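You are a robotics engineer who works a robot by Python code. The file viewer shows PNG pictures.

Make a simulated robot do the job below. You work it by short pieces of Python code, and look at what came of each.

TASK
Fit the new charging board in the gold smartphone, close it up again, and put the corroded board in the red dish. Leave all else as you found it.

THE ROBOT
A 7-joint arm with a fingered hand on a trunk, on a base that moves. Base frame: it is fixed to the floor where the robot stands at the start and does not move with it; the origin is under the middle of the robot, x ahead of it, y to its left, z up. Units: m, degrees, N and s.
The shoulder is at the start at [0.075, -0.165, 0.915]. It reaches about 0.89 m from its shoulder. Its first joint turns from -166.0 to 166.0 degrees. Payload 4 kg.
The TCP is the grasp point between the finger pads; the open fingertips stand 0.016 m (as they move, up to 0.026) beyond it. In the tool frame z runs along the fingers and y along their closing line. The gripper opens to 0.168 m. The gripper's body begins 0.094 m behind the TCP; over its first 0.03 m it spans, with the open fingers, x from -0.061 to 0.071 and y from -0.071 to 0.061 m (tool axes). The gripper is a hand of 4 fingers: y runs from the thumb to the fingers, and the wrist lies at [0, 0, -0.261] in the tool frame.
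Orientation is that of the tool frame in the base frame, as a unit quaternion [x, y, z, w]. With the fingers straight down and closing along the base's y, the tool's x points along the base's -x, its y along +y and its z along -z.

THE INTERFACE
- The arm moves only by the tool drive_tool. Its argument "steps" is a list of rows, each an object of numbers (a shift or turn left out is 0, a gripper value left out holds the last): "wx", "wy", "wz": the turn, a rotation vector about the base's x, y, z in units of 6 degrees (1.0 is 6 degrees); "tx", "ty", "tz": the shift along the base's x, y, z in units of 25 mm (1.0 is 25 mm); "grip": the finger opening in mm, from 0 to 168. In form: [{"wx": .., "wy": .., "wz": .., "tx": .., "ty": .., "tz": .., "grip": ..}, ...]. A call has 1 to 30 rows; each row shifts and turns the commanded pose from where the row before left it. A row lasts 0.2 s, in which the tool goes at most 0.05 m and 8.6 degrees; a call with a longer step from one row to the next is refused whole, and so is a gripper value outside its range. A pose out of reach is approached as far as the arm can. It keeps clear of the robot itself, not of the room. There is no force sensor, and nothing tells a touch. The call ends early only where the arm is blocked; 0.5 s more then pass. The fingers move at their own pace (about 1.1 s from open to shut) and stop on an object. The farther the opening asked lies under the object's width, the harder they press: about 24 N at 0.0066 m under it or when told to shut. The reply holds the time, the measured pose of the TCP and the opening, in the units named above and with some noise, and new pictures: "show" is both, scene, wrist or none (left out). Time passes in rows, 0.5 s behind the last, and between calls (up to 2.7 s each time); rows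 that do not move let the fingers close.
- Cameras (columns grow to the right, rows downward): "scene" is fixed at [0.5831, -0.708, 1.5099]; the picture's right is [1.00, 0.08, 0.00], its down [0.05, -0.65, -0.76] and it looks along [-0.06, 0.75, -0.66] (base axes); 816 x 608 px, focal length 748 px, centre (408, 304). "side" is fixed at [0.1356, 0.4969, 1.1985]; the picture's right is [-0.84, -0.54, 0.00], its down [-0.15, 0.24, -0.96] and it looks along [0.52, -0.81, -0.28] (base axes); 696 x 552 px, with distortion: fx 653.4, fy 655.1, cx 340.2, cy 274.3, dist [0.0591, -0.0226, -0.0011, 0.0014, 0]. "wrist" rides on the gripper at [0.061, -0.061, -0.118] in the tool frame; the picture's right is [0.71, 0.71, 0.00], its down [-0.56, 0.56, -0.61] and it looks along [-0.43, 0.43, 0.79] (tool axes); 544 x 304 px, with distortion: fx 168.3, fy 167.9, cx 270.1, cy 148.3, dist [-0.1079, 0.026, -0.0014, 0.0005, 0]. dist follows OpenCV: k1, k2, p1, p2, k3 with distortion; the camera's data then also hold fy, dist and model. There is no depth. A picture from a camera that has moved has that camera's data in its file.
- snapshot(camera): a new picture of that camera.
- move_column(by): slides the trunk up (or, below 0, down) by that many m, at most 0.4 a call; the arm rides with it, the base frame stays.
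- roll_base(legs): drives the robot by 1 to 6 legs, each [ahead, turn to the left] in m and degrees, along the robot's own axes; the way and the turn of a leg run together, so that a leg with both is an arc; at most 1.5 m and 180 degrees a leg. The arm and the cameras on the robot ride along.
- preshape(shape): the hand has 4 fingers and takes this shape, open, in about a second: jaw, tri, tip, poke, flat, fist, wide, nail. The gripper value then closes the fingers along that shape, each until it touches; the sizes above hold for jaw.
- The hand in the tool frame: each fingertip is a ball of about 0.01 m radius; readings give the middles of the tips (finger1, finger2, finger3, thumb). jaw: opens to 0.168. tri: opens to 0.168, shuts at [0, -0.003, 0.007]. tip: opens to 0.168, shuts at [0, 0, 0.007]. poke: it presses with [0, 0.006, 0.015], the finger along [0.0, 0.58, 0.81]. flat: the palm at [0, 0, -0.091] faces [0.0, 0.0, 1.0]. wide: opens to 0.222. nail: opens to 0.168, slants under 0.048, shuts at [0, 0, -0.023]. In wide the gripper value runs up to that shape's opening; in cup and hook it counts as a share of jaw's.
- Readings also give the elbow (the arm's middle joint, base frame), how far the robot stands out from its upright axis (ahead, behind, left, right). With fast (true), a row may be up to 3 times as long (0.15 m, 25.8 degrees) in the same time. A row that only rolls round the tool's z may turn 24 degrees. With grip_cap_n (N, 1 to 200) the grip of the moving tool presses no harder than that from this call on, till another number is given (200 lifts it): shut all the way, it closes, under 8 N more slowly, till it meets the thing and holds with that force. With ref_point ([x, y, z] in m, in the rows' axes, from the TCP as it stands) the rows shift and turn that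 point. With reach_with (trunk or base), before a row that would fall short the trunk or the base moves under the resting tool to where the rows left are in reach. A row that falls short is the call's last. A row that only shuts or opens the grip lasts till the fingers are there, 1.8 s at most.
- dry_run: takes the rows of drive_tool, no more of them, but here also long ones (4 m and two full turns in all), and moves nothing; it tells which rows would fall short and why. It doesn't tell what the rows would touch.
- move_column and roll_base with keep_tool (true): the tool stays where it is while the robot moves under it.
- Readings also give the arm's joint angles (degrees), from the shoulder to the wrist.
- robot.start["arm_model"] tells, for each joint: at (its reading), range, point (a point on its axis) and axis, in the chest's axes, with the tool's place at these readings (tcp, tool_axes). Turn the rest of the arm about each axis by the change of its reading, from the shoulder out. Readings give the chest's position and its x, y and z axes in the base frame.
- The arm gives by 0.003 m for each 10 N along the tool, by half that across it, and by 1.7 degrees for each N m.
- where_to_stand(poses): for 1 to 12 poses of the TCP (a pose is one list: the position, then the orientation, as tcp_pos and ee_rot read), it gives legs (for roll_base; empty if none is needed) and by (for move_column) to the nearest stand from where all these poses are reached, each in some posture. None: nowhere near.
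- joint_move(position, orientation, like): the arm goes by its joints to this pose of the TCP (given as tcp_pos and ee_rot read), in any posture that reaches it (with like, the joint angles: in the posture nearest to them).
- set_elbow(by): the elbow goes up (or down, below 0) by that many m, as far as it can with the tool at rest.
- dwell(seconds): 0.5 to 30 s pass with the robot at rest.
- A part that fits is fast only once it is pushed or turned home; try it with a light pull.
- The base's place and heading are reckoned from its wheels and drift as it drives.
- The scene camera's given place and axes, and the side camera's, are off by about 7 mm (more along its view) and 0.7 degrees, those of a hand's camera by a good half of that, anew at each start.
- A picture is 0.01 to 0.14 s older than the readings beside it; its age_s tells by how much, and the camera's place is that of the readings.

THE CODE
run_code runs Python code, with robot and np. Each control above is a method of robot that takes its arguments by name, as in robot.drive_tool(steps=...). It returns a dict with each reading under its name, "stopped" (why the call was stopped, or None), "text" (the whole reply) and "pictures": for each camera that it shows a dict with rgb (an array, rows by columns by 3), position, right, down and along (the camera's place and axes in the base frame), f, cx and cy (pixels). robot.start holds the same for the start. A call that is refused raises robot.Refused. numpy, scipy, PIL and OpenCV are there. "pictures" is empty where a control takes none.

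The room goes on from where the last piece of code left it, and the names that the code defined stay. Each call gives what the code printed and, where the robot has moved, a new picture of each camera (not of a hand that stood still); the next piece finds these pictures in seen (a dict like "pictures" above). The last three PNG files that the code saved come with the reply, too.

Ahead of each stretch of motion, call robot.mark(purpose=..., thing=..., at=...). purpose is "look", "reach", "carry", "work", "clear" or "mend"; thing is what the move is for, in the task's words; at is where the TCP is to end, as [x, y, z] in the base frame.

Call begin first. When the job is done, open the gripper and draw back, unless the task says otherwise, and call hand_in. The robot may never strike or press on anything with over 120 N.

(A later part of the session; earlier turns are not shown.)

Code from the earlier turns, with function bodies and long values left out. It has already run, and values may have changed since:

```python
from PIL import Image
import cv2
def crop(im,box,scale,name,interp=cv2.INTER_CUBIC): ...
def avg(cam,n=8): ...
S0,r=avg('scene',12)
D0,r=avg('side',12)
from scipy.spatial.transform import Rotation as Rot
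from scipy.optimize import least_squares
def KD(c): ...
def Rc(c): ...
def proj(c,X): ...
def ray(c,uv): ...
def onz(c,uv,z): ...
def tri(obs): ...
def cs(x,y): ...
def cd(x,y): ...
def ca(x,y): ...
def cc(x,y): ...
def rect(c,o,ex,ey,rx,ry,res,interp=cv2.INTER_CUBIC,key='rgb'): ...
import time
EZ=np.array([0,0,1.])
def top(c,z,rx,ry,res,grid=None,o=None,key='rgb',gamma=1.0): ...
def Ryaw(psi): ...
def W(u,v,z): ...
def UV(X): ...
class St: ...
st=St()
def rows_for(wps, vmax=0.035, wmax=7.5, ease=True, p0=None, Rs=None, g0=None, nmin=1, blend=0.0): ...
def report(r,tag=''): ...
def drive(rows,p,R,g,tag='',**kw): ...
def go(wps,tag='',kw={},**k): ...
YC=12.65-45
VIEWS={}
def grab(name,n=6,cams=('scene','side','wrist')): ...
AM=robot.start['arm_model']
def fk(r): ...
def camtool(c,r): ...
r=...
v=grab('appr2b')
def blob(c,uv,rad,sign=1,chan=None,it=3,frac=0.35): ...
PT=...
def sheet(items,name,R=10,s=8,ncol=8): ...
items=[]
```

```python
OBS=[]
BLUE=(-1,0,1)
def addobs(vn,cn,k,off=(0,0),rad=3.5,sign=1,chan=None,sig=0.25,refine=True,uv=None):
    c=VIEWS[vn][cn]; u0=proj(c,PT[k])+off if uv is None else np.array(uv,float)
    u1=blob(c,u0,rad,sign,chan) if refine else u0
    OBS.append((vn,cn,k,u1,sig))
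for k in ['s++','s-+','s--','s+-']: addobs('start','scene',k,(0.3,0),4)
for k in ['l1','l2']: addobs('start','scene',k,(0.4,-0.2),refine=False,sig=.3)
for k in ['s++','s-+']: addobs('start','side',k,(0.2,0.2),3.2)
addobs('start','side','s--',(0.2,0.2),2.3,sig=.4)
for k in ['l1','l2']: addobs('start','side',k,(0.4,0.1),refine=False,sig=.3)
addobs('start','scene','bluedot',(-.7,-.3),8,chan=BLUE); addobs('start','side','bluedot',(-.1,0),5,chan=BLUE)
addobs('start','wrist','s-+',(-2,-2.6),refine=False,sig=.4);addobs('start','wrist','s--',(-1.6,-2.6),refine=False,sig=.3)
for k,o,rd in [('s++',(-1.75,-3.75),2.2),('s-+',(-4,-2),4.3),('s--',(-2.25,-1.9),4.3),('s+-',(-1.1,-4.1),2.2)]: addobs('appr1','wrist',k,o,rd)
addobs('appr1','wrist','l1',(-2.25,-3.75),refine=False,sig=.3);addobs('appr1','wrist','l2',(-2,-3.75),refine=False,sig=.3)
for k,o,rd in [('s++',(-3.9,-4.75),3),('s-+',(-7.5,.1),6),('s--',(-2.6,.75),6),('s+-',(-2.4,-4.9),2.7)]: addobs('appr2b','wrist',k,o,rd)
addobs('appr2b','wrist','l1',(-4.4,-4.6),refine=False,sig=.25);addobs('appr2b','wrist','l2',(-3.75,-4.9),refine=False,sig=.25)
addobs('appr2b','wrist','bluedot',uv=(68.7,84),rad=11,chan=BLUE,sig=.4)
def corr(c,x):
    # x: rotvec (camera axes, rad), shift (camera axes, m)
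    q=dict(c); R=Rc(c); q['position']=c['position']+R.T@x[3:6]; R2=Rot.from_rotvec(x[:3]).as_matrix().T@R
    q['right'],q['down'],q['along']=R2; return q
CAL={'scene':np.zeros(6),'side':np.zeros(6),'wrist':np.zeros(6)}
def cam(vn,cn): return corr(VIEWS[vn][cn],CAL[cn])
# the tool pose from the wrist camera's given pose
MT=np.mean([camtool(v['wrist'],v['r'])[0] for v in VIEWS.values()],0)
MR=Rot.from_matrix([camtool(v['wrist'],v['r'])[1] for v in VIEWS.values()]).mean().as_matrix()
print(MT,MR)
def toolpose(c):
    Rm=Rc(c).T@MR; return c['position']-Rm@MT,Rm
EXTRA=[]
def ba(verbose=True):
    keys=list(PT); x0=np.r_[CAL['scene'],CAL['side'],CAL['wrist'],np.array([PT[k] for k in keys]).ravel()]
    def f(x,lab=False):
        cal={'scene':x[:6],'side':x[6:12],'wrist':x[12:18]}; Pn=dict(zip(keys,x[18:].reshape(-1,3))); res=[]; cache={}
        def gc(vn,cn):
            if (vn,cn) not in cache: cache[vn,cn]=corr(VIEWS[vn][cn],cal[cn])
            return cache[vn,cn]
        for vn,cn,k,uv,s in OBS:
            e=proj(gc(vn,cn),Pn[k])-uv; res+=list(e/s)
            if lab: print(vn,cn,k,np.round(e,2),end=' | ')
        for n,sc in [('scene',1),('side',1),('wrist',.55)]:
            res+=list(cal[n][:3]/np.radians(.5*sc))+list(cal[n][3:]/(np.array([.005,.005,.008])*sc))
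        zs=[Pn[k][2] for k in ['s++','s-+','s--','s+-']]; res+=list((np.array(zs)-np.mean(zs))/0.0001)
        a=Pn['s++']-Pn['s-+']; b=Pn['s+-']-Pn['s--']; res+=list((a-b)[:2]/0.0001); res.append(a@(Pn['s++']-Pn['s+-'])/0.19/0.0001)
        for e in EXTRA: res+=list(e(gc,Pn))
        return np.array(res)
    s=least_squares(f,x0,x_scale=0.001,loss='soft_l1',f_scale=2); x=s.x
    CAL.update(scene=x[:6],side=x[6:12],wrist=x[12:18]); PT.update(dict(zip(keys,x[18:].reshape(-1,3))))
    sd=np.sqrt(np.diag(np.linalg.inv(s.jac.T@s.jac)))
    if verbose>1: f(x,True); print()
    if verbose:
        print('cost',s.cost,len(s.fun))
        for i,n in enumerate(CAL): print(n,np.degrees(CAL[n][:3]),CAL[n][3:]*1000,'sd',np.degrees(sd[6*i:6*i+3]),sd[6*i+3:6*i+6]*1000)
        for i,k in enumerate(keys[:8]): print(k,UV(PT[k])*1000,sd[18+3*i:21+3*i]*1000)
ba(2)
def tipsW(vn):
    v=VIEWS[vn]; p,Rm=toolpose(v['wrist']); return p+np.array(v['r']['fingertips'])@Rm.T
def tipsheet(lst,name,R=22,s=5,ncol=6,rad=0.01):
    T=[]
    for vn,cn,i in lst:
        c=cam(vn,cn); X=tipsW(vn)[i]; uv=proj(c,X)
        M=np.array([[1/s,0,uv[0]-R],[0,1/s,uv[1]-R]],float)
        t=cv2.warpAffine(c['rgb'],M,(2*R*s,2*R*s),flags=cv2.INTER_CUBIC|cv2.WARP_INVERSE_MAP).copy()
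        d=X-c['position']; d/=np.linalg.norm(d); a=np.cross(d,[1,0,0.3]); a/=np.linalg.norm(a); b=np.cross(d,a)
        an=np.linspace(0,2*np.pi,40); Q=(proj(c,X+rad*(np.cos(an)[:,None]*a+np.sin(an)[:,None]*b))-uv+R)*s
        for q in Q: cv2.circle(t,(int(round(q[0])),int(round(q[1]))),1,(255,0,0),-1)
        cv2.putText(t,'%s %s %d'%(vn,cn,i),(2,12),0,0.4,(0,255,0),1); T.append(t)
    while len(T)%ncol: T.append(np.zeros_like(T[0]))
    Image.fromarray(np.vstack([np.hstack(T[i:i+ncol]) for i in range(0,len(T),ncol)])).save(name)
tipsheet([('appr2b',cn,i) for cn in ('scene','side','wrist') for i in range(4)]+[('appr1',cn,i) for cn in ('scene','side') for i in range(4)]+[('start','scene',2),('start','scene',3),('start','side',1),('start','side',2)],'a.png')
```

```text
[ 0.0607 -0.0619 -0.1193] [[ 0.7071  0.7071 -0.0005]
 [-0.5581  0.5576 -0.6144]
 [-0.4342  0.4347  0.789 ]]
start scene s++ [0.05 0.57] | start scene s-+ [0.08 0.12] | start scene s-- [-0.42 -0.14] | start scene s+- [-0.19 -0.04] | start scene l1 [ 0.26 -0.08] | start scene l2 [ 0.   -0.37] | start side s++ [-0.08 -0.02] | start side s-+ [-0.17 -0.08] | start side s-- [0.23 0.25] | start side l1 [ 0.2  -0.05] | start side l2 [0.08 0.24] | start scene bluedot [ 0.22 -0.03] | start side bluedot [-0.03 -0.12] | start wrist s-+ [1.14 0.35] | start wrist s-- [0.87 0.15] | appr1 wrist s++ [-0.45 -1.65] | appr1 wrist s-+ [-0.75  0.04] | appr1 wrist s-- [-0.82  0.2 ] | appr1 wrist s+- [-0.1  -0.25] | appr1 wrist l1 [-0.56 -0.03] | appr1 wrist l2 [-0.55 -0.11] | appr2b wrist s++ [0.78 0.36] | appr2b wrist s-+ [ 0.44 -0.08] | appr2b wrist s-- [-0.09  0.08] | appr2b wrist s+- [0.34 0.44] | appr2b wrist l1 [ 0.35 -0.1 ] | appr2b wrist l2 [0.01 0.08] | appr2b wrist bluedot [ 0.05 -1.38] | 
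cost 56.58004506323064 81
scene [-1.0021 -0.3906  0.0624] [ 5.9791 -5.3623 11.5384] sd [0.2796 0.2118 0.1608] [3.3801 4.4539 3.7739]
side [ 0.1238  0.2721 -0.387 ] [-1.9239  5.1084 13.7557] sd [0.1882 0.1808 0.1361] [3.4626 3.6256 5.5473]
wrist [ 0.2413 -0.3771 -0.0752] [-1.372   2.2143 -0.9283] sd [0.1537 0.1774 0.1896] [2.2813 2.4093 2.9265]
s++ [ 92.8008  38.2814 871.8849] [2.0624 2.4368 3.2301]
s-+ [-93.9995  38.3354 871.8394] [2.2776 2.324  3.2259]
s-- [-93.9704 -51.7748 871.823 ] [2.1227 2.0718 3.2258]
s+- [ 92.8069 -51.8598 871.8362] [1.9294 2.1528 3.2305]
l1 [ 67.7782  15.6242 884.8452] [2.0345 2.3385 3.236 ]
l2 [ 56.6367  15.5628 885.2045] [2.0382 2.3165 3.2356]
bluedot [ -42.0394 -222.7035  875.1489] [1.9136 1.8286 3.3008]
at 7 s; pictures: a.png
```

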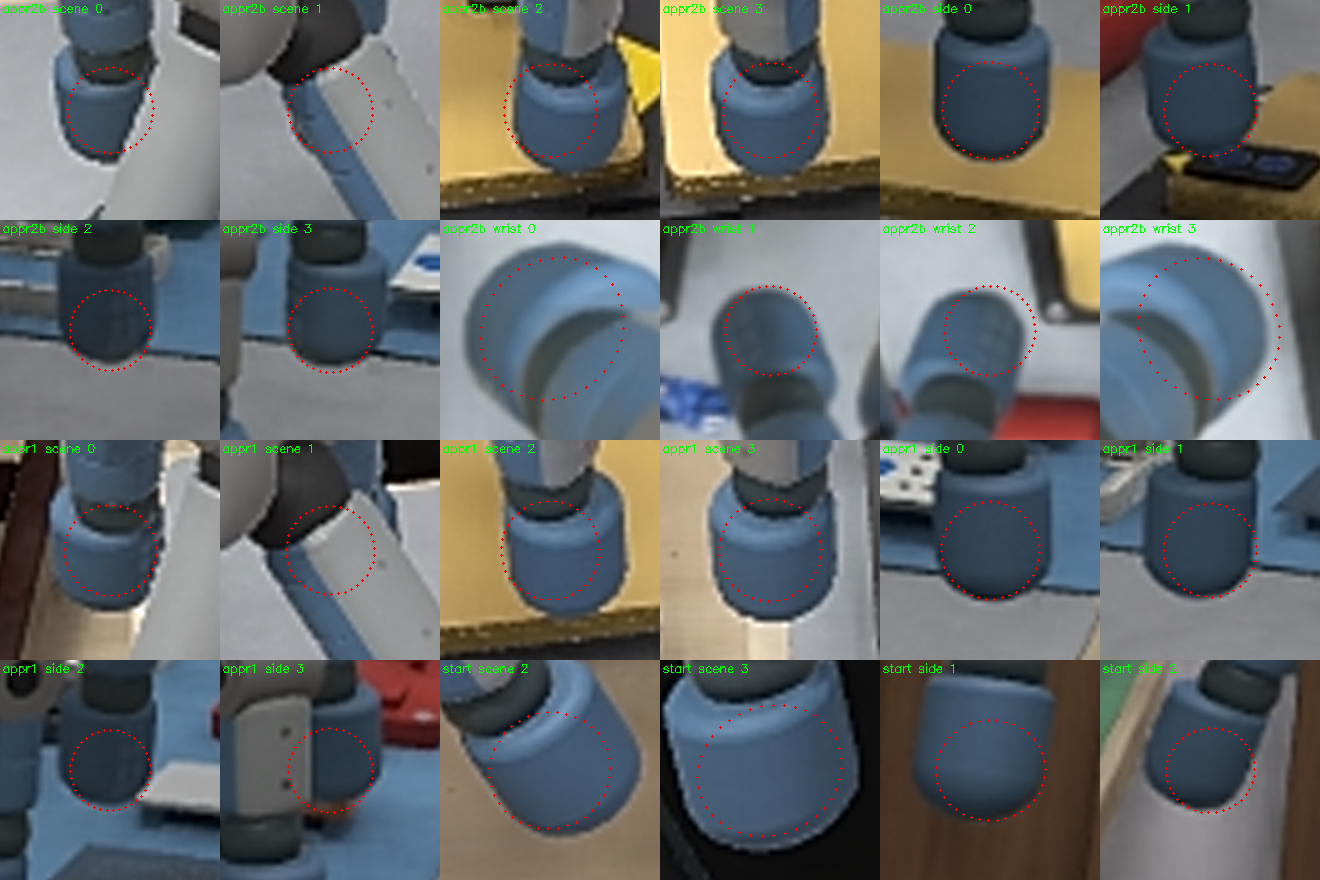

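```python
from scipy.ndimage import map_coordinates, gaussian_filter1d
def samp(im,P):
    P=np.asarray(P); return np.stack([map_coordinates(im[...,k],[P[...,1],P[...,0]],order=3,mode='nearest') for k in range(3)],-1)
FD=np.array([[1,0,0],[0,1,0],[-1,0,0],[0,-1,0.]])
def tipgeom(p,Rm,i,rho,zeta,al):
    C=p+Rm@(FD[i]*rho+np.array([0,0,zeta])); d=Rm@(FD[i]*np.sin(al)+np.array([0,0,np.cos(al)])); return C,d
def support(C,d,a,b,n):
    # support point of a cylinder with an ellipsoid end, for normals n with n.d>=0
    nd=n@d; nr=n-nd[:,None]*d; nd=np.maximum(nd,0)
    h=np.sqrt(a*a*(nr**2).sum(1)+b*b*nd**2)
    return C+(a*a*nr+b*b*nd[:,None]*d)/h[:,None]
def contour(c,C,d,a,b,N=22,back=(0.003,0.006)):
    w=C-c['position']; D=np.linalg.norm(w); w/=D
    e1=d-(d@w)*w; e1/=np.linalg.norm(e1); e2=np.cross(w,e1)
    an=np.linspace(-np.pi/2,np.pi/2,N); n=np.cos(an)[:,None]*e1+np.sin(an)[:,None]*e2
    s=a/D; n=n*np.sqrt(1-s*s)-s*w
    X=support(C,d,a,b,n)
    X=np.vstack([X]+[X[[0,-1]]-d*t for t in back]); n=np.vstack([n]+[n[[0,-1]] for t in back])
    uv=proj(c,X); T=np.cross(n,X-c['position']); T/=np.linalg.norm(T,axis=1)[:,None]
    t=proj(c,X+1e-4*T)-uv; nn=np.c_[t[:,1],-t[:,0]]; nn/=np.linalg.norm(nn,axis=1)[:,None]
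    nn*=np.sign(((proj(c,X+1e-4*n)-uv)*nn).sum(1))[:,None]
    return uv,nn
def findedge(c,uv,nn,rng=3.0,minc=25):
    ts=np.arange(-rng-2.5,rng+2.51,0.25); V=samp(c['f32'],uv[:,None]+ts[None,:,None]*nn[:,None])
    out=[]
    for j in range(len(uv)):
        v=V[j]; g=np.linalg.norm(gaussian_filter1d(v,2.4,axis=0,order=1),axis=1); m=np.abs(ts)<=rng
        k=np.argmax(g*m)
        if k<9 or k>len(ts)-10 or not(m[k-1] and m[k+1]): out.append(np.nan); continue
        i_=v[k-9:k-6].mean(0); o_=v[k+7:k+10].mean(0)
        if np.linalg.norm(i_-o_)<minc or (i_[2]-i_[0])/(i_.sum()+1)<0.08 or (o_[2]-o_[0])/(o_.sum()+1)>0.1: out.append(np.nan); continue
        out.append(ts[k]+0.25*0.5*(g[k-1]-g[k+1])/(g[k-1]-2*g[k]+g[k+1]))
    return np.array(out)
TP=dict(a=0.0115,b=0.0105,rho=0.0105,zeta=0.006)
AL={'start':np.radians(20),'appr1':np.radians(5),'appr2b':0.}
GG={'start':0.168,'appr1':0.1505,'appr2b':0.136}
DV={k:np.zeros(6) for k in AL}
FL=[('appr2b','scene',i) for i in (0,2,3)]+[('appr2b',cn,i) for cn in ('side','wrist') for i in range(4)]+[('appr1','scene',i) for i in (0,2,3)]+[('appr1',cn,i) for cn in ('side','wrist') for i in range(4)]+[('start','scene',2),('start','scene',3),('start','side',1),('start','side',2)]+[('start','wrist',i) for i in (0,3)]
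def vpose(vn,dv):
    p,Rm=toolpose(VIEWS[vn]['wrist']); return p+dv[3:],Rot.from_rotvec(dv[:3]).as_matrix()@Rm
def vcam(vn,cn,cal,dv):
    c=VIEWS[vn][cn]
    if cn=='wrist':
        p,Rm=vpose(vn,dv); c=dict(c); c['position']=p+Rm@MT; c['right'],c['down'],c['along']=MR@Rm.T
    return corr(c,cal[cn])
def cam(vn,cn): return vcam(vn,cn,CAL,DV.get(vn,np.zeros(6)))
def fcont(vn,cn,i,cal,dv,tp,al,gg,c=None):
    p,Rm=vpose(vn,dv); C,d=tipgeom(p,Rm,i,gg/2+tp['rho'],tp['zeta'],al)
    return contour(c or vcam(vn,cn,cal,dv),C,d,tp['a'],tp['b'])
def ba2(rng,verbose=1):
    E={}
    for vn,cn,i in FL:
        uv,nn=fcont(vn,cn,i,CAL,DV[vn],TP,AL[vn],GG[vn]); t=findedge(VIEWS[vn][cn],uv,nn,rng); E[vn,cn,i]=uv+t[:,None]*nn
    keys=list(PT); vs=list(AL); nv=len(vs); G0={'start':0.168,'appr1':0.1505,'appr2b':0.136}
    x0=np.r_[CAL['scene'],CAL['side'],CAL['wrist'],list(TP.values()),np.array([np.r_[DV[k],AL[k],GG[k]] for k in vs]).ravel(),np.array([PT[k] for k in keys]).ravel()]
    def un(x):
        V=x[22:22+8*nv].reshape(-1,8)
        return {'scene':x[:6],'side':x[6:12],'wrist':x[12:18]},dict(zip(TP,x[18:22])),dict(zip(vs,V[:,:6])),dict(zip(vs,V[:,6])),dict(zip(vs,V[:,7])),dict(zip(keys,x[22+8*nv:].reshape(-1,3)))
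    def f(x,lab=False):
        cal,tp,dv,al,gg,Pn=un(x); res=[]; C={(vn,cn):vcam(vn,cn,cal,dv[vn]) for vn in vs for cn in cal}
        for vn,cn,k,uv,s in OBS:
            e=proj(C[vn,cn],Pn[k])-uv; res+=list(e/s)
            if lab: print(vn,cn[:2],k,np.round(e,1),end=' | ')
        for (vn,cn,i),e in E.items():
            uv,nn=fcont(vn,cn,i,cal,dv[vn],tp,al[vn],gg[vn],C[vn,cn]); d=((uv-e)*nn).sum(1); d=d[~np.isnan(d)]; res+=list(d/0.5)
            if lab and len(d): print(vn,cn[:2],i,len(d),'%.2f %.2f'%(d.mean(),d.std()),end=' | ')
        for n,sc in [('scene',1),('side',1),('wrist',.55)]: res+=list(cal[n][:3]/np.radians(.5*sc))+list(cal[n][3:]/(np.array([.005,.005,.008])*sc))
        for k in vs: res+=list(dv[k][:3]/np.radians(.15))+list(dv[k][3:]/0.0005)+[(gg[k]-G0[k])/0.001,al[k]/0.5]
        zs=[Pn[k][2] for k in ['s++','s-+','s--','s+-']]; res+=list((np.array(zs)-np.mean(zs))/0.0001)
        a=Pn['s++']-Pn['s-+']; b=Pn['s+-']-Pn['s--']; res+=list((a-b)[:2]/0.0001); res.append(a@(Pn['s++']-Pn['s+-'])/0.19/0.0001); res.append((Pn['l1'][2]-Pn['l2'][2])/0.0001)
        return np.array(res)
    s=least_squares(f,x0,x_scale=0.001,loss='cauchy',f_scale=2,max_nfev=25); cal,tp,dv,al,gg,Pn=un(s.x)
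    CAL.update(cal); TP.update(tp); DV.update(dv); AL.update(al); GG.update(gg); PT.update(Pn)
    if verbose:
        sd=np.sqrt(np.diag(np.linalg.inv(s.jac.T@s.jac))); sdv=un(sd)
        f(s.x,True); print('\ncost',s.cost,len(s.fun),TP)
        for n in CAL: print(n,np.degrees(CAL[n][:3]),CAL[n][3:]*1000,'sd',np.degrees(sdv[0][n][:3]),sdv[0][n][3:]*1000)
        for k in vs: print(k,np.degrees(DV[k][:3]),DV[k][3:]*1000,np.degrees(AL[k]),GG[k])
        for k in keys: print(k,UV(PT[k])*1000,sdv[5][k]*1000)
OBS=[o for o in OBS if not(o[0]=='appr1' and o[2]=='s++')]
t0=time.time(); ba2(4,0); ba2(2.5,0); ba2(1.5); print(time.time()-t0)
T=[]
for vn,cn,i in FL:
    c=cam(vn,cn); uv,nn=fcont(vn,cn,i,CAL,DV[vn],TP,AL[vn],GG[vn]); m=uv.mean(0); R=22; s=5
    t=cv2.warpAffine(c['rgb'],np.array([[1/s,0,m[0]-R],[0,1/s,m[1]-R]]),(2*R*s,2*R*s),flags=cv2.INTER_CUBIC|cv2.WARP_INVERSE_MAP).copy()
    for q in (uv-m+R)*s: cv2.circle(t,(int(round(q[0])),int(round(q[1]))),1,(255,0,0),-1)
    T.append(t)
Image.fromarray(np.vstack([np.hstack(T[i:i+7]) for i in range(0,28,7)])).save('a.png')
```

```text
start sc s++ [0.1 1.5] | start sc s-+ [0.2 1.1] | start sc s-- [-0.1  0. ] | start sc s+- [0. 0.] | start sc l1 [0.2 0. ] | start sc l2 [ 0.  -0.1] | start si s++ [0.1 0.1] | start si s-+ [-0.4 -0.3] | start si s-- [-0.1 -0.2] | start si l1 [ 0.2 -0.3] | start si l2 [-0.   0.3] | start sc bluedot [ 0.3 -0.1] | start si bluedot [0.2 0.1] | start wr s-+ [-0.  -0.2] | start wr s-- [-0.1 -0.2] | appr1 wr s-+ [0.  0.1] | appr1 wr s-- [0.1 0.1] | appr1 wr s+- [ 0.2 -0.4] | appr1 wr l1 [-0.1  0.1] | appr1 wr l2 [-0.  -0.1] | appr2b wr s++ [0.1 0. ] | appr2b wr s-+ [ 0.2 -0.1] | appr2b wr s-- [-0.2 -0.2] | appr2b wr s+- [0.2 0.2] | appr2b wr l1 [ 0.2 -0.1] | appr2b wr l2 [-0.1 -0. ] | appr2b wr bluedot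 [-0.2 -2.6] | appr2b sc 0 14 0.19 0.31 | appr2b sc 2 24 0.10 0.39 | appr2b sc 3 23 -0.16 0.36 | appr2b si 0 26 0.00 0.12 | appr2b si 1 19 -0.07 0.29 | appr2b si 2 12 -0.11 0.51 | appr2b si 3 8 -0.14 0.20 | appr2b wr 0 22 0.04 0.21 | appr2b wr 1 26 -0.03 0.19 | appr2b wr 2 26 0.00 0.20 | appr2b wr 3 24 -0.06 0.24 | appr1 sc 0 24 -0.04 0.55 | appr1 sc 2 25 0.02 0.20 | appr1 sc 3 26 0.01 0.11 | appr1 si 0 12 -0.06 0.21 | appr1 si 1 19 -0.05 0.22 | appr1 si 2 6 -0.08 0.10 | appr1 si 3 6 0.24 0.27 | appr1 wr 0 26 -0.02 0.28 | appr1 wr 1 21 0.02 0.13 | appr1 wr 2 26 0.01 0.17 | appr1 wr 3 26 -0.07 0.19 | start sc 2 26 0.09 0.11 | start sc 3 26 -0.08 0.19 | start si 1 26 0.14 0.29 | start si 2 26 -0.04 0.20 | start wr 0 20 -0.09 0.37 | start wr 3 26 0.09 0.23 | 
cost 105.02885988308971 695 {'a': np.float64(0.012121720244287879), 'b': np.float64(0.010811138505417471), 'rho': np.float64(0.011637551923037724), 'zeta': np.float64(0.005738798757225424)}
scene [-0.4585 -0.366   0.0304] [ 4.2395 -0.2098  9.6035] sd [0.1177 0.11   0.087 ] [1.6037 2.5285 2.5735]
side [-0.1772  0.0103 -0.2012] [1.8562 0.9746 7.4789] sd [0.1041 0.1014 0.0757] [1.3872 2.885  2.0235]
wrist [-0.2108 -0.0984 -0.1682] [ 0.6901  0.4656 -2.3234] sd [0.0765 0.085  0.0534] [0.2643 1.6909 2.1772]
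start [0.0545 0.1001 0.0467] [-0.4977  0.4765  0.1857] 16.162098386898382 0.16719617547869026
appr1 [-0.0652  0.0286  0.0468] [ 0.5077 -1.014  -0.5407] 4.739560305084611 0.15064465023909396
appr2b [0.0521 0.0617 0.0383] [-0.0347  0.115   0.2949] -1.4056848296650883 0.13659697546347202
s++ [ 92.2445  41.124  872.4141] [0.6144 0.6229 2.8071]
s-+ [-95.166   40.7312 872.3714] [0.4194 0.5324 2.8067]
s-- [-94.8806 -49.0847 872.3766] [0.4053 0.482  2.8064]
s+- [ 92.48   -48.7206 872.4024] [0.6283 0.56   2.8077]
l1 [ 67.0218  18.9114 886.008 ] [0.5945 0.6036 2.8128]
l2 [ 55.9475  18.8361 886.0255] [0.5591 0.5758 2.8126]
bluedot [ -42.9822 -220.127   874.0836] [0.6141 0.6745 2.8339]
29.839144229888916
at 7 s; pictures: a.png
```

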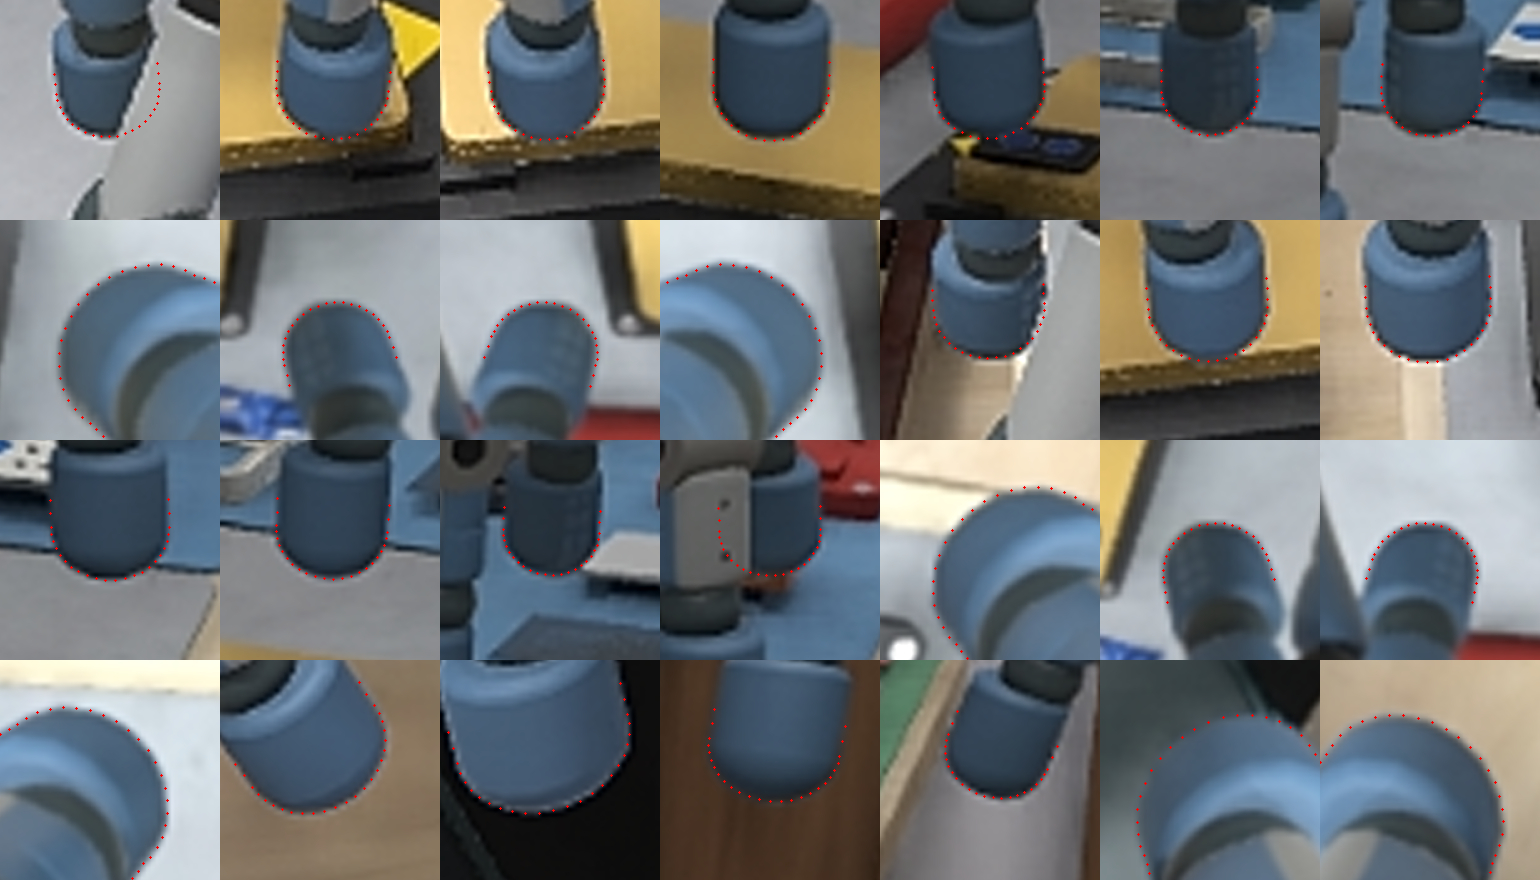

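```python
for k in AL:
    v=VIEWS[k]; p,Rm=vpose(k,DV[k]); print(k,'true',UV(p)*1000,'cmd',UV(v['cmd'][0])*1000,'read',UV(v['r']['tcp_pos'])*1000,'cam',UV(toolpose(v['wrist'])[0])*1000,'fk',UV(fk(v['r'])[0])*1000,'rot',np.degrees((Rot.from_matrix(Rm)*v['cmd'][1].inv()).as_rotvec()))
# phone frame from the fixture's screws
cen=np.mean([PT[k] for k in ['s++','s-+','s--','s+-']],0); a=PT['s++']+PT['s+-']-PT['s-+']-PT['s--']
th=np.arctan2(a[1],a[0]); c0=cen.copy(); EX=np.array([np.cos(th),np.sin(th),0]); EY=np.array([-np.sin(th),np.cos(th),0]); TH=np.degrees(th); print(TH,c0)
def edgeat(c,X,Tn,rng=2.0,chan=None,sig=0.6):
    # X: points on a 3D line, Tn: its direction; returns found pixel positions
    uv=proj(c,X); t=proj(c,X+1e-4*Tn)-uv; nn=np.c_[t[:,1],-t[:,0]]; nn/=np.linalg.norm(nn,axis=1)[:,None]
    ts=np.arange(-rng-2.5,rng+2.51,0.125); V=samp(c['f32'],uv[:,None]+ts[None,:,None]*nn[:,None])
    if chan is not None: V=(V@np.array(chan,float))[...,None]
    g=np.linalg.norm(gaussian_filter1d(V,sig*8,axis=1,order=1),axis=2); g=g*(np.abs(ts)<=rng); k=g.argmax(1)
    return uv+ts[k][:,None]*nn,nn,g.max(1)
def rectlines(x):
    cu,cv,L,Wd,ya,z=x; e1=np.cos(ya)*EX+np.sin(ya)*EY; e2=np.cross(EZ,e1); C=W(cu,cv,z); s=np.linspace(-1,1,25)[:,None]
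    return {'+u':(C+e1*L/2+e2*s*Wd*.38,e2),'-u':(C-e1*L/2+e2*s*Wd*.38,e2),'+v':(C+e2*Wd/2+e1*s*L*.43,e1),'-v':(C-e2*Wd/2+e1*s*L*.43,e1)}
def fitrect(x,use,rngs=(2.5,1.5,1.0),chan=None,fix=(),pr=True):
    x=np.array(x,float); x00=x.copy()
    for rng in rngs:
        Ls=rectlines(x); E=[(c,k)+edgeat(c,*Ls[k],rng,chan) for c,ks in use for k in ks]
        def f(y,lab=False):
            Ls=rectlines(y); r=[]
            for c,k,e,nn,g in E:
                d=((proj(c,Ls[k][0])-e)*nn).sum(1); r+=list(d)
                if lab: print(k,'%.2f/%.2f'%(np.median(d),d.std()),end=' ')
            return np.r_[r,[(y[i]-x00[i])*1e6 for i in fix]]
        x=least_squares(f,x,x_scale=1e-3,loss='cauchy',f_scale=.3).x
    if pr: f(x,True); print('\n',np.round(x[[0,1,2,3,5]]*1000,2),'yaw',round(np.degrees(x[4]),2))
    return x
A4=['+u','-u','+v','-v']
cov=fitrect([0,0,.162,.075,0,.8835],[(cam('start','scene'),A4),(cam('start','side'),A4),(cam('appr2b','wrist'),A4),(cam('appr1','wrist'),['-u','+v','-v'])])
fx=fitrect([0,0,.199,.101,0,.8718],[(cam('start','scene'),['+u','-u','-v']),(cam('start','side'),['+v']),(cam('appr2b','wrist'),A4),(cam('appr1','wrist'),A4)])
# unrolled side faces of the phone, averaged along its length
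ims=[]
for cn,sv in [('scene',-1),('side',1)]:
    c=cam('start',cn); im=rect(c,W(0,cov[1]+sv*cov[3]/2,0),EX,EZ,(-.09,.09),(.866,.892),.00015,key='f32'); 
    pf=im[:,300:900].mean(1); im[:,:60]=pf[:,None].astype(np.uint8); ims.append(im)
    print(cn,[(round(892-i*.15,1),int(pf[i].mean())) for i in range(36,150,4)])
Image.fromarray(np.vstack(ims)).save('a.png')
```

```text
start true [-297.452  -122.4027 1028.3862] cmd [-298.1983 -122.8789 1028.3   ] read [-298.1983 -122.8789 1028.3   ] cam [-297.0707 -122.9766 1028.2005] fk [-296.628  -124.6743 1028.4484] rot [ 0.0261  0.0626 -0.0241]
appr1 true [-60.5917 -30.5885 954.5199] cmd [-60. -30. 955.] read [-59.387  -29.2034 955.    ] cam [-60.865  -29.488  955.0605] fk [-59.7362 -30.956  955.2365] rot [-0.2938  0.2544  0.1022]
appr2b true [ -0.9393  -0.8039 921.0014] cmd [  0.   0. 922.] read [ -1.1798  -1.375  920.7   ] cam [ -0.9307  -0.9238 920.7065] fk [ -0.825   -1.1503 921.6041] rot [-0.1866 -0.1398  0.1556]
12.765710091696516 [ 0.5266 -0.1014  0.8724]
+u 0.07/0.39 -u 0.12/0.14 +v 0.62/0.16 -v -0.01/0.13 +u -0.03/0.35 -u 0.00/0.26 +v 0.02/0.27 -v 0.14/0.12 +u 0.22/0.37 -u -0.00/0.10 +v 0.00/0.12 -v 0.01/0.09 -u -0.25/0.15 +v -0.12/0.11 -v 0.01/0.13 
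 [  0.14  -0.02 159.75  75.99 883.19] yaw 0.04
+u -0.02/0.25 -u 0.13/0.12 -v 0.00/0.13 +v 0.00/0.15 +u -0.26/0.22 -u 0.01/0.13 +v -0.01/0.14 -v 0.00/0.12 +u 0.12/0.20 -u -0.99/0.31 +v -0.00/0.12 -v 0.00/0.10 
 [  0.2    0.02 199.33 101.37 871.36] yaw 0.05
scene [(886.6, 198), (886.0, 202), (885.4, 210), (884.8, 214), (884.2, 203), (883.6, 169), (883.0, 123), (882.4, 84), (881.8, 67), (881.2, 71), (880.6, 83), (880.0, 90), (879.4, 88), (878.8, 80), (878.2, 74), (877.6, 73), (877.0, 78), (876.4, 85), (875.8, 91), (875.2, 88), (874.6, 74), (874.0, 52), (873.4, 35), (872.8, 31), (872.2, 36), (871.6, 43), (871.0, 47), (870.4, 48), (869.8, 49)]
side [(886.6, 143), (886.0, 143), (885.4, 146), (884.8, 151), (884.2, 147), (883.6, 124), (883.0, 93), (882.4, 72), (881.8, 65), (881.2, 65), (880.6, 67), (880.0, 70), (879.4, 70), (878.8, 68), (878.2, 65), (877.6, 62), (877.0, 60), (876.4, 60), (875.8, 65), (875.2, 67), (874.6, 57), (874.0, 40), (873.4, 29), (872.8, 27), (872.2, 30), (871.6, 33), (871.0, 36), (870.4, 39), (869.8, 41)]
at 7 s; pictures: a.png
```

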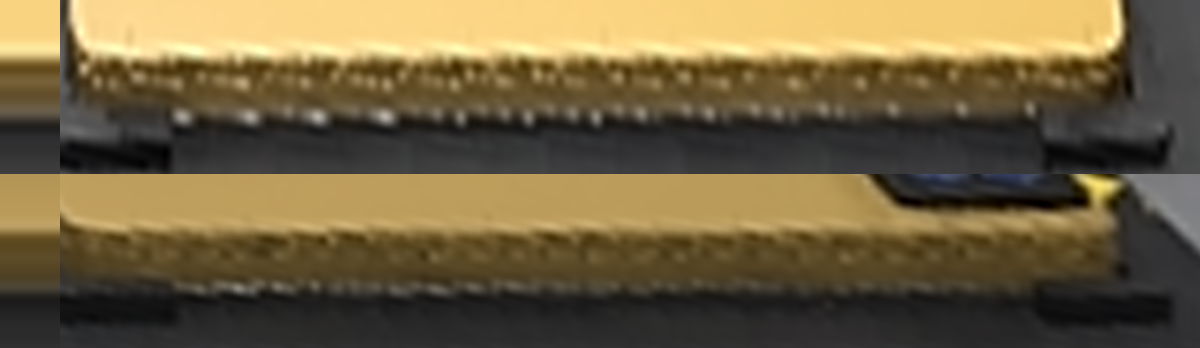

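```python
OFF=np.array([0.0006,0.0008,0.0008])
YC=TH-45
ZC=0.8908
robot.mark(purpose='reach',thing='back cover of the gold smartphone',at=W(0,0,ZC).tolist())
r=go([(W(0,0,0.905)+OFF,Ryaw(YC),130),(W(0,0,ZC)+OFF,None,126)],'down',vmax=0.012)
v=grab('cov_pre')
def pnp(vn,pts=('s++','s-+','s--','s+-'),pr=True):
    # refine this view's tool pose from the fixture's outline and screws
    dv=np.zeros(6); c0_=VIEWS[vn]['wrist']
    for rng in (2.5,1.2):
        c=vcam(vn,'wrist',CAL,dv); Ls=rectlines(fx); E=[]
        for k in A4:
            uv=proj(c,Ls[k][0]); ok=(uv[:,0]>6)&(uv[:,0]<538)&(uv[:,1]>6)&(uv[:,1]<298)
            if ok.sum()==0: continue
            X=Ls[k][0][ok]; e,nn,g=edgeat(c,X,Ls[k][1],rng)
            a=samp(c['f32'],e+2*nn); b=samp(c['f32'],e-2*nn); hi=np.maximum(a.mean(1),b.mean(1)); lo=np.minimum(a.mean(1),b.mean(1))
            sat=np.maximum(np.ptp(a,axis=1),np.ptp(b,axis=1)); m=(hi>1.5*lo)&(sat<28)
            E.append((X[m],e[m],nn[m]))
        def f(d):
            c=vcam(vn,'wrist',CAL,d); r=[((proj(c,X)-e)*nn).sum(1)/0.3 for X,e,nn in E if len(X)]
            return np.concatenate(r+[d[:3]/np.radians(.08),d[3:]/0.0006])
        s=least_squares(f,dv,x_scale=1e-3,loss='cauchy',f_scale=1.5); dv=s.x
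    DV[vn]=dv; p,Rm=vpose(vn,dv)
    if pr: print(vn,'n',[len(e[0]) for e in E],'rms',round(float(np.sqrt(np.mean(s.fun[:-6]**2))*.3),2),'dv',np.round(np.degrees(dv[:3]),2),np.round(dv[3:]*1000,2),'TCP',np.round(UV(p)*1000,2),'cmd',np.round(UV(VIEWS[vn]['cmd'][0])*1000,2),'rot',np.round(np.degrees((Rot.from_matrix(Rm)*VIEWS[vn]['cmd'][1].inv()).as_rotvec()),2))
    return p,Rm
pnp('cov_pre')
def duo(v,name,sb=(310,310,510,430),db=(230,315,430,415),s=6):
    a=cv2.resize(v['scene']['rgb'][sb[1]:sb[3],sb[0]:sb[2]],None,fx=s,fy=s,interpolation=cv2.INTER_CUBIC)
    b=cv2.resize(v['side']['rgb'][db[1]:db[3],db[0]:db[2]],None,fx=s,fy=s,interpolation=cv2.INTER_CUBIC)
    Image.fromarray(np.vstack([a,b])).save(name)
duo(v,'a.png',s=5)
```

```text
down t 7.8 stop None uvz [  0.7  -1.5 890.6] err [-0.1  -2.15 -1.  ] rot [-0.28 -0.16 -0.03] open 0.1279
   tips [[72.2, -0.2, 7.5], [-0.2, 72.4, 6.5], [-71.8, -0.2, 7.5], [-0.5, -73.4, 7.0]]
cov_pre n [8, 16, 16] rms 0.13 dv [-0.01  0.02  0.05] [-0.51 -0.84 -0.08] TCP [  0.06  -0.12 890.99] cmd [  0.76   0.65 891.6 ] rot [-0.23 -0.22  0.06]
at 8 s; pictures: scene, wrist, side, a.png
```

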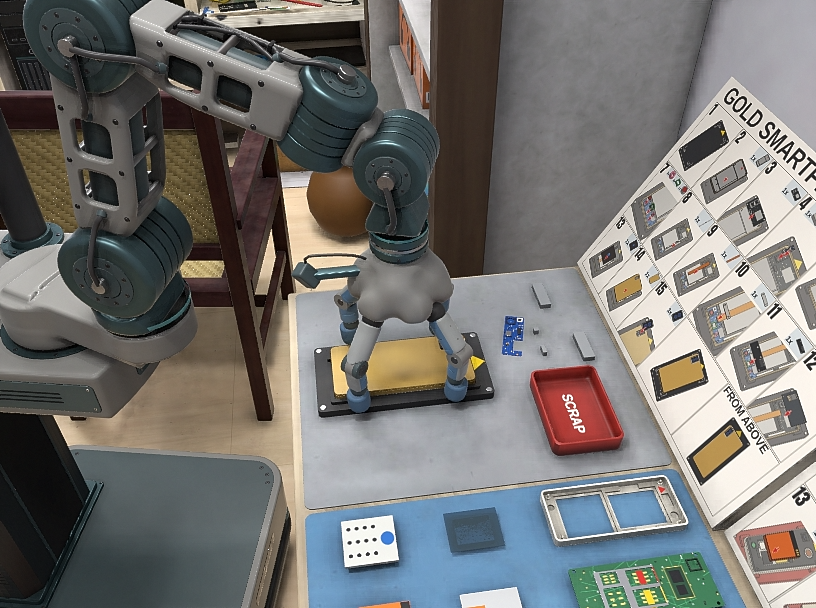

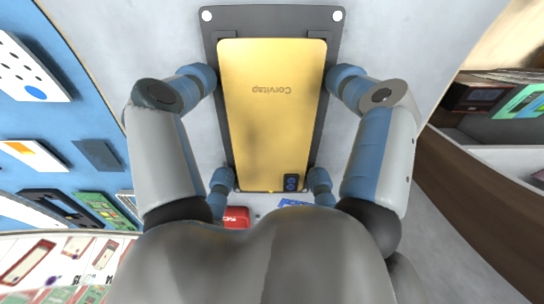

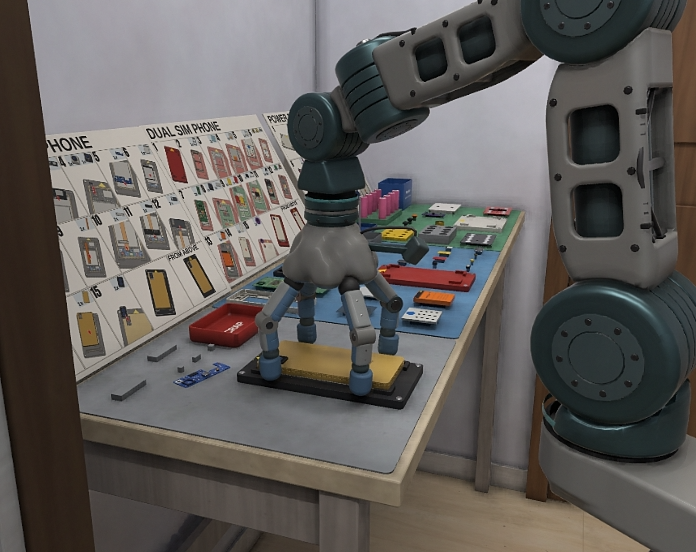

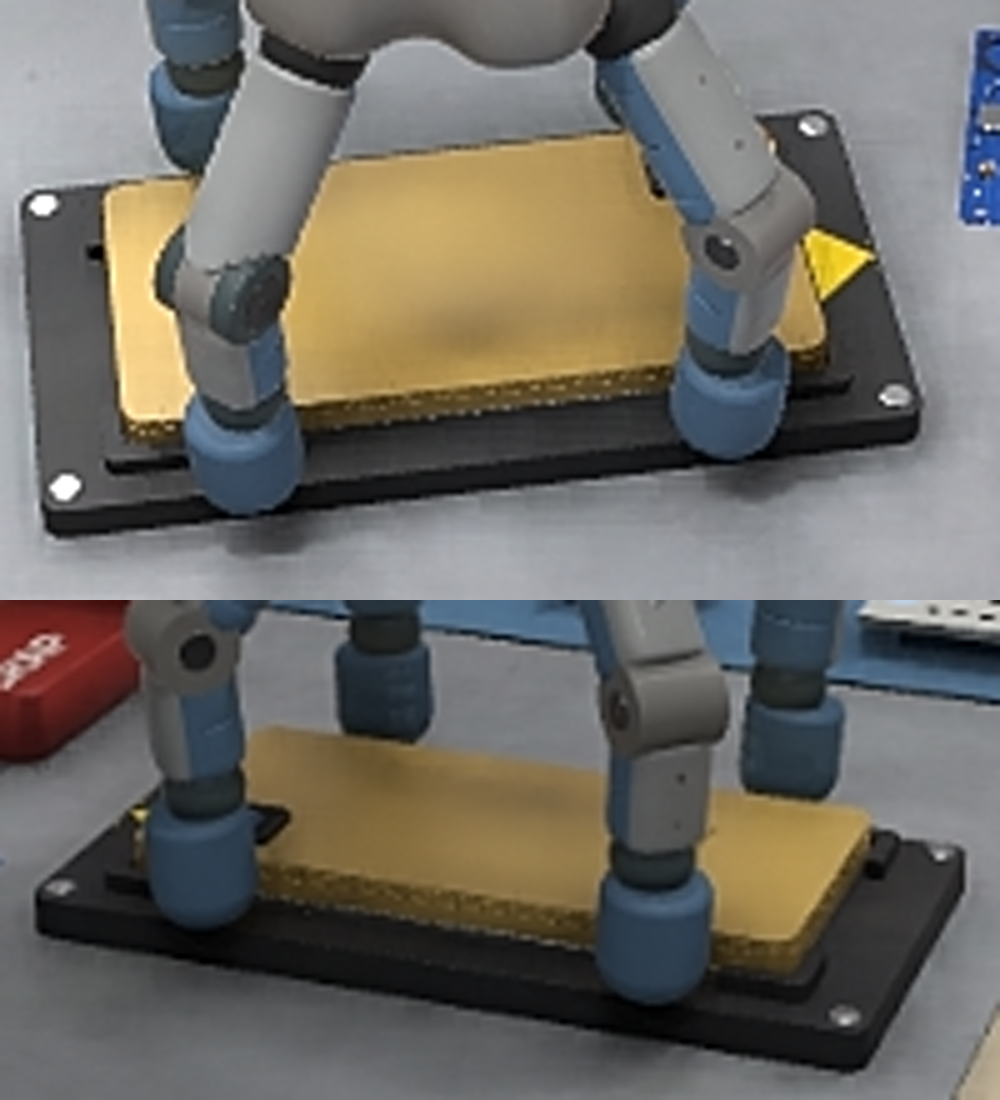

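```python
def grip(g,cap=None,tag='grip',extra=0):
    kw={} if cap is None else dict(grip_cap_n=cap)
    return drive([dict(grip=float(g))]+[dict(tx=0.)]*extra,st.p,st.R,g,tag,**kw)
r=grip(106,14)
v=grab('cov_grip'); pnp('cov_grip')
robot.mark(purpose='work',thing='back cover: pull it off its clips',at=W(0,0,ZC+0.008).tolist())
r=go([(st.p+[0,0,0.008],)],'pull',vmax=0.002,ease=False)
v=grab('cov_pull'); pnp('cov_pull'); duo(v,'a.png',s=5)
```

```text
grip t 9.3 stop None uvz [  0.3  -0.1 892.6] err [-0.5  -0.73  1.  ] rot [-0.32 -0.27 -0.18] open 0.1068
   tips [[63.7, 0.2, 6.9], [0.1, 62.4, 6.6], [-61.7, -0.4, 7.1], [0.4, -62.6, 7.4]]
cov_grip n [8, 14, 13] rms 0.11 dv [ 0.   -0.01  0.02] [ 0.61 -1.75 -1.28] TCP [  0.11   0.02 893.05] cmd [  0.76   0.65 891.6 ] rot [-0.37 -0.26  0.08]
pull t 10.8 stop None uvz [  1.1   0.4 898.8] err [ 0.34 -0.2  -0.8 ] rot [-0.14 -0.08  0.08] open 0.1037
   tips [[62.6, -0.5, 6.8], [-0.1, 61.0, 6.9], [-60.8, -0.2, 7.3], [0.4, -62.6, 7.4]]
cov_pull n [9, 15, 14] rms 0.1 dv [-0.01  0.02 -0.  ] [-0.98 -1.57 -0.46] TCP [  0.17   0.12 898.32] cmd [  0.76   0.65 899.6 ] rot [-0.14 -0.13  0.01]
at 11 s; pictures: scene, wrist, side, a.png
```

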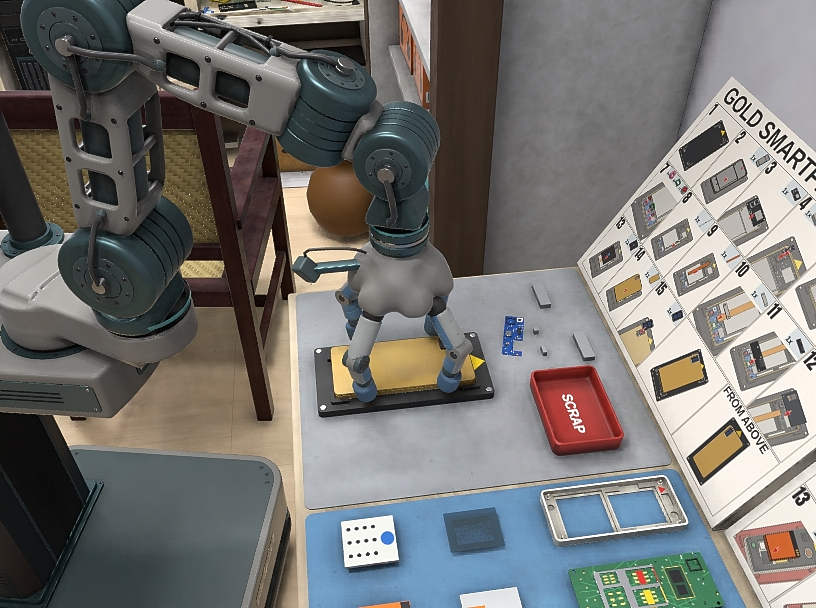

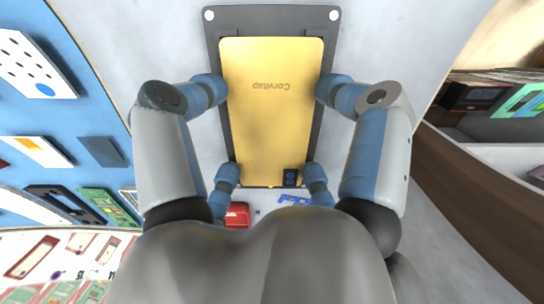

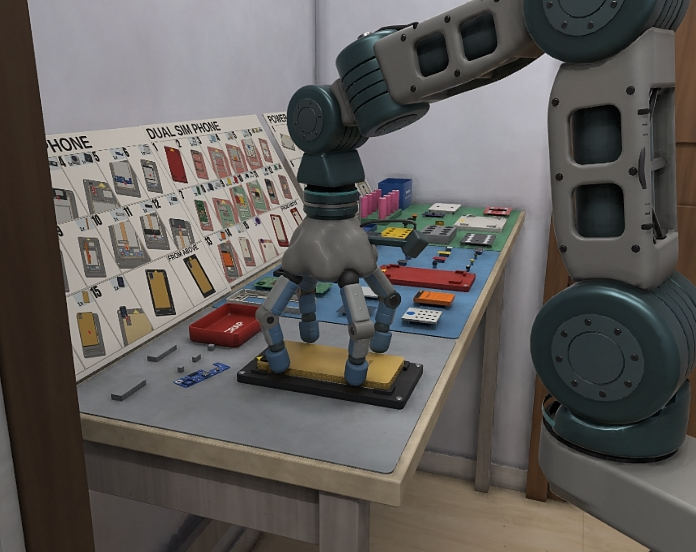

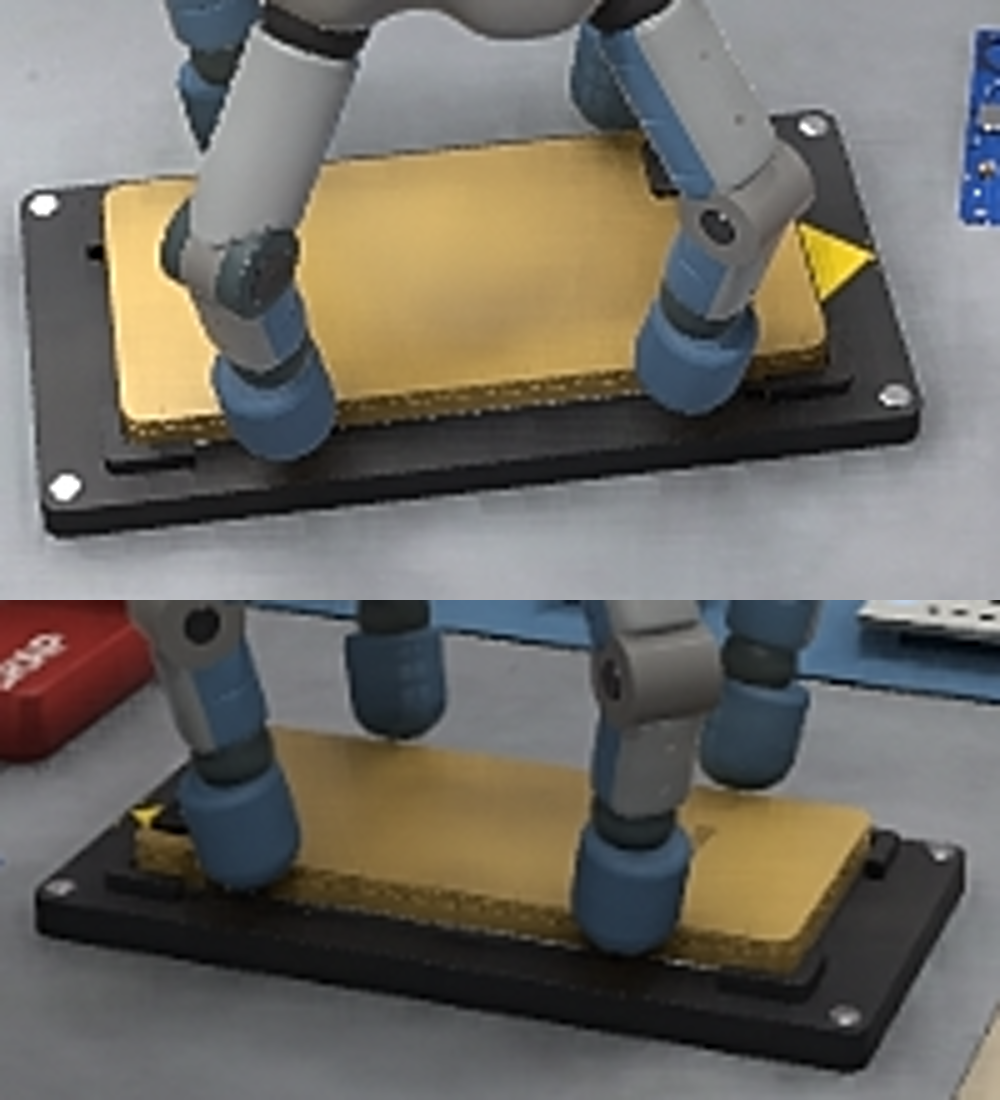

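```python
def fitfingers(vn,use,x0=None,pr=True):
    # per finger: radial place, height, tilt
    out=[]
    for i in range(4):
        if not [u for u in use if u[1]==i]: out.append(None); continue
        t=np.array(VIEWS[vn]['r']['fingertips'][i]); x=np.array([np.hypot(t[0],t[1])+0.0025,t[2]-0.0012,np.radians(-10)]) if x0 is None else np.array(x0)
        p,Rm=vpose(vn,DV[vn]); cs_={cn:cam(vn,cn) for cn in CAL}
        def ct(x,cn): return contour(cs_[cn],*tipgeom(p,Rm,i,*x),TP['a'],TP['b'])
        for rng in (3,2,1.2):
            E={}
            for cn,j in use:
                if j==i: uv,nn=ct(x,cn); E[cn]=uv+findedge(cs_[cn],uv,nn,rng)[:,None]*nn
            def f(y):
                r=[]
                for cn,e in E.items(): uv,nn=ct(y,cn); d=((uv-e)*nn).sum(1); r+=list(d[~np.isnan(d)])
                return np.r_[r,y[2]*.1]
            s=least_squares(f,x,x_scale=[1e-3,1e-3,.1],loss='cauchy',f_scale=.4); x=s.x
        if pr: print(vn,i,'rho %.1f zeta %.1f tilt %.1f'%(x[0]*1e3,x[1]*1e3,np.degrees(x[2])),'n',len(s.fun),'rms %.2f'%s.fun.std(),'read',np.round(t*1e3,1),'C',np.round(UV(tipgeom(p,Rm,i,*x)[0])*1e3,1))
        out.append(x)
    return out
use=[(cn,i) for cn in ('side','wrist') for i in range(4)]+[('scene',2),('scene',3)]
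for vn in ('cov_pre','cov_grip','cov_pull'): fitfingers(vn,use)
duo(VIEWS['cov_grip'],'a.png',s=5)
Image.fromarray(np.vstack([cv2.resize(VIEWS[k]['wrist']['rgb'][60:200,170:370],None,fx=5,fy=5,interpolation=cv2.INTER_CUBIC) for k in ('cov_grip',)])).save('b.png')
```

```text
cov_pre 0 rho 74.8 zeta 6.5 tilt -7.8 n 41 rms 0.24 read [72.2 -0.2  7.5] C [-52.9  52.7 884.1]
cov_pre 1 rho 74.7 zeta 6.5 tilt -3.2 n 41 rms 0.20 read [-0.2 72.4  6.5] C [ 52.9  52.7 884.4]
cov_pre 2 rho 74.8 zeta 6.4 tilt -1.8 n 61 rms 0.22 read [-71.8  -0.2   7.5] C [ 53. -53. 885.]
cov_pre 3 rho 75.2 zeta 6.8 tilt -5.4 n 60 rms 0.26 read [ -0.5 -73.4   7. ] C [-53.  -53.4 884.3]
cov_grip 0 rho 66.0 zeta 6.6 tilt -15.3 n 31 rms 0.26 read [63.7  0.2  6.9] C [-46.6  46.6 885.9]
cov_grip 1 rho 65.6 zeta 6.8 tilt -9.9 n 40 rms 0.28 read [ 0.1 62.4  6.6] C [ 46.5  46.5 886. ]
cov_grip 2 rho 65.1 zeta 6.9 tilt -17.5 n 57 rms 0.20 read [-61.7  -0.4   7.1] C [ 46.3 -46.  886.6]
cov_grip 3 rho 65.1 zeta 6.6 tilt -18.5 n 54 rms 0.24 read [  0.4 -62.6   7.4] C [-45.8 -46.1 886.6]
cov_pull 0 rho 63.9 zeta 6.4 tilt -15.1 n 31 rms 0.32 read [62.6 -0.5  6.8] C [-45.   45.2 891.7]
cov_pull 1 rho 63.9 zeta 6.4 tilt -12.9 n 37 rms 0.25 read [-0.1 61.   6.9] C [ 45.3  45.3 891.8]
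cov_pull 2 rho 64.4 zeta 6.2 tilt -15.7 n 65 rms 0.26 read [-60.8  -0.2   7.3] C [ 45.7 -45.4 892.3]
cov_pull 3 rho 64.0 zeta 6.3 tilt -16.9 n 50 rms 0.27 read [  0.4 -62.6   7.4] C [-45.1 -45.2 892.1]
at 11 s; pictures: a.png, b.png
```

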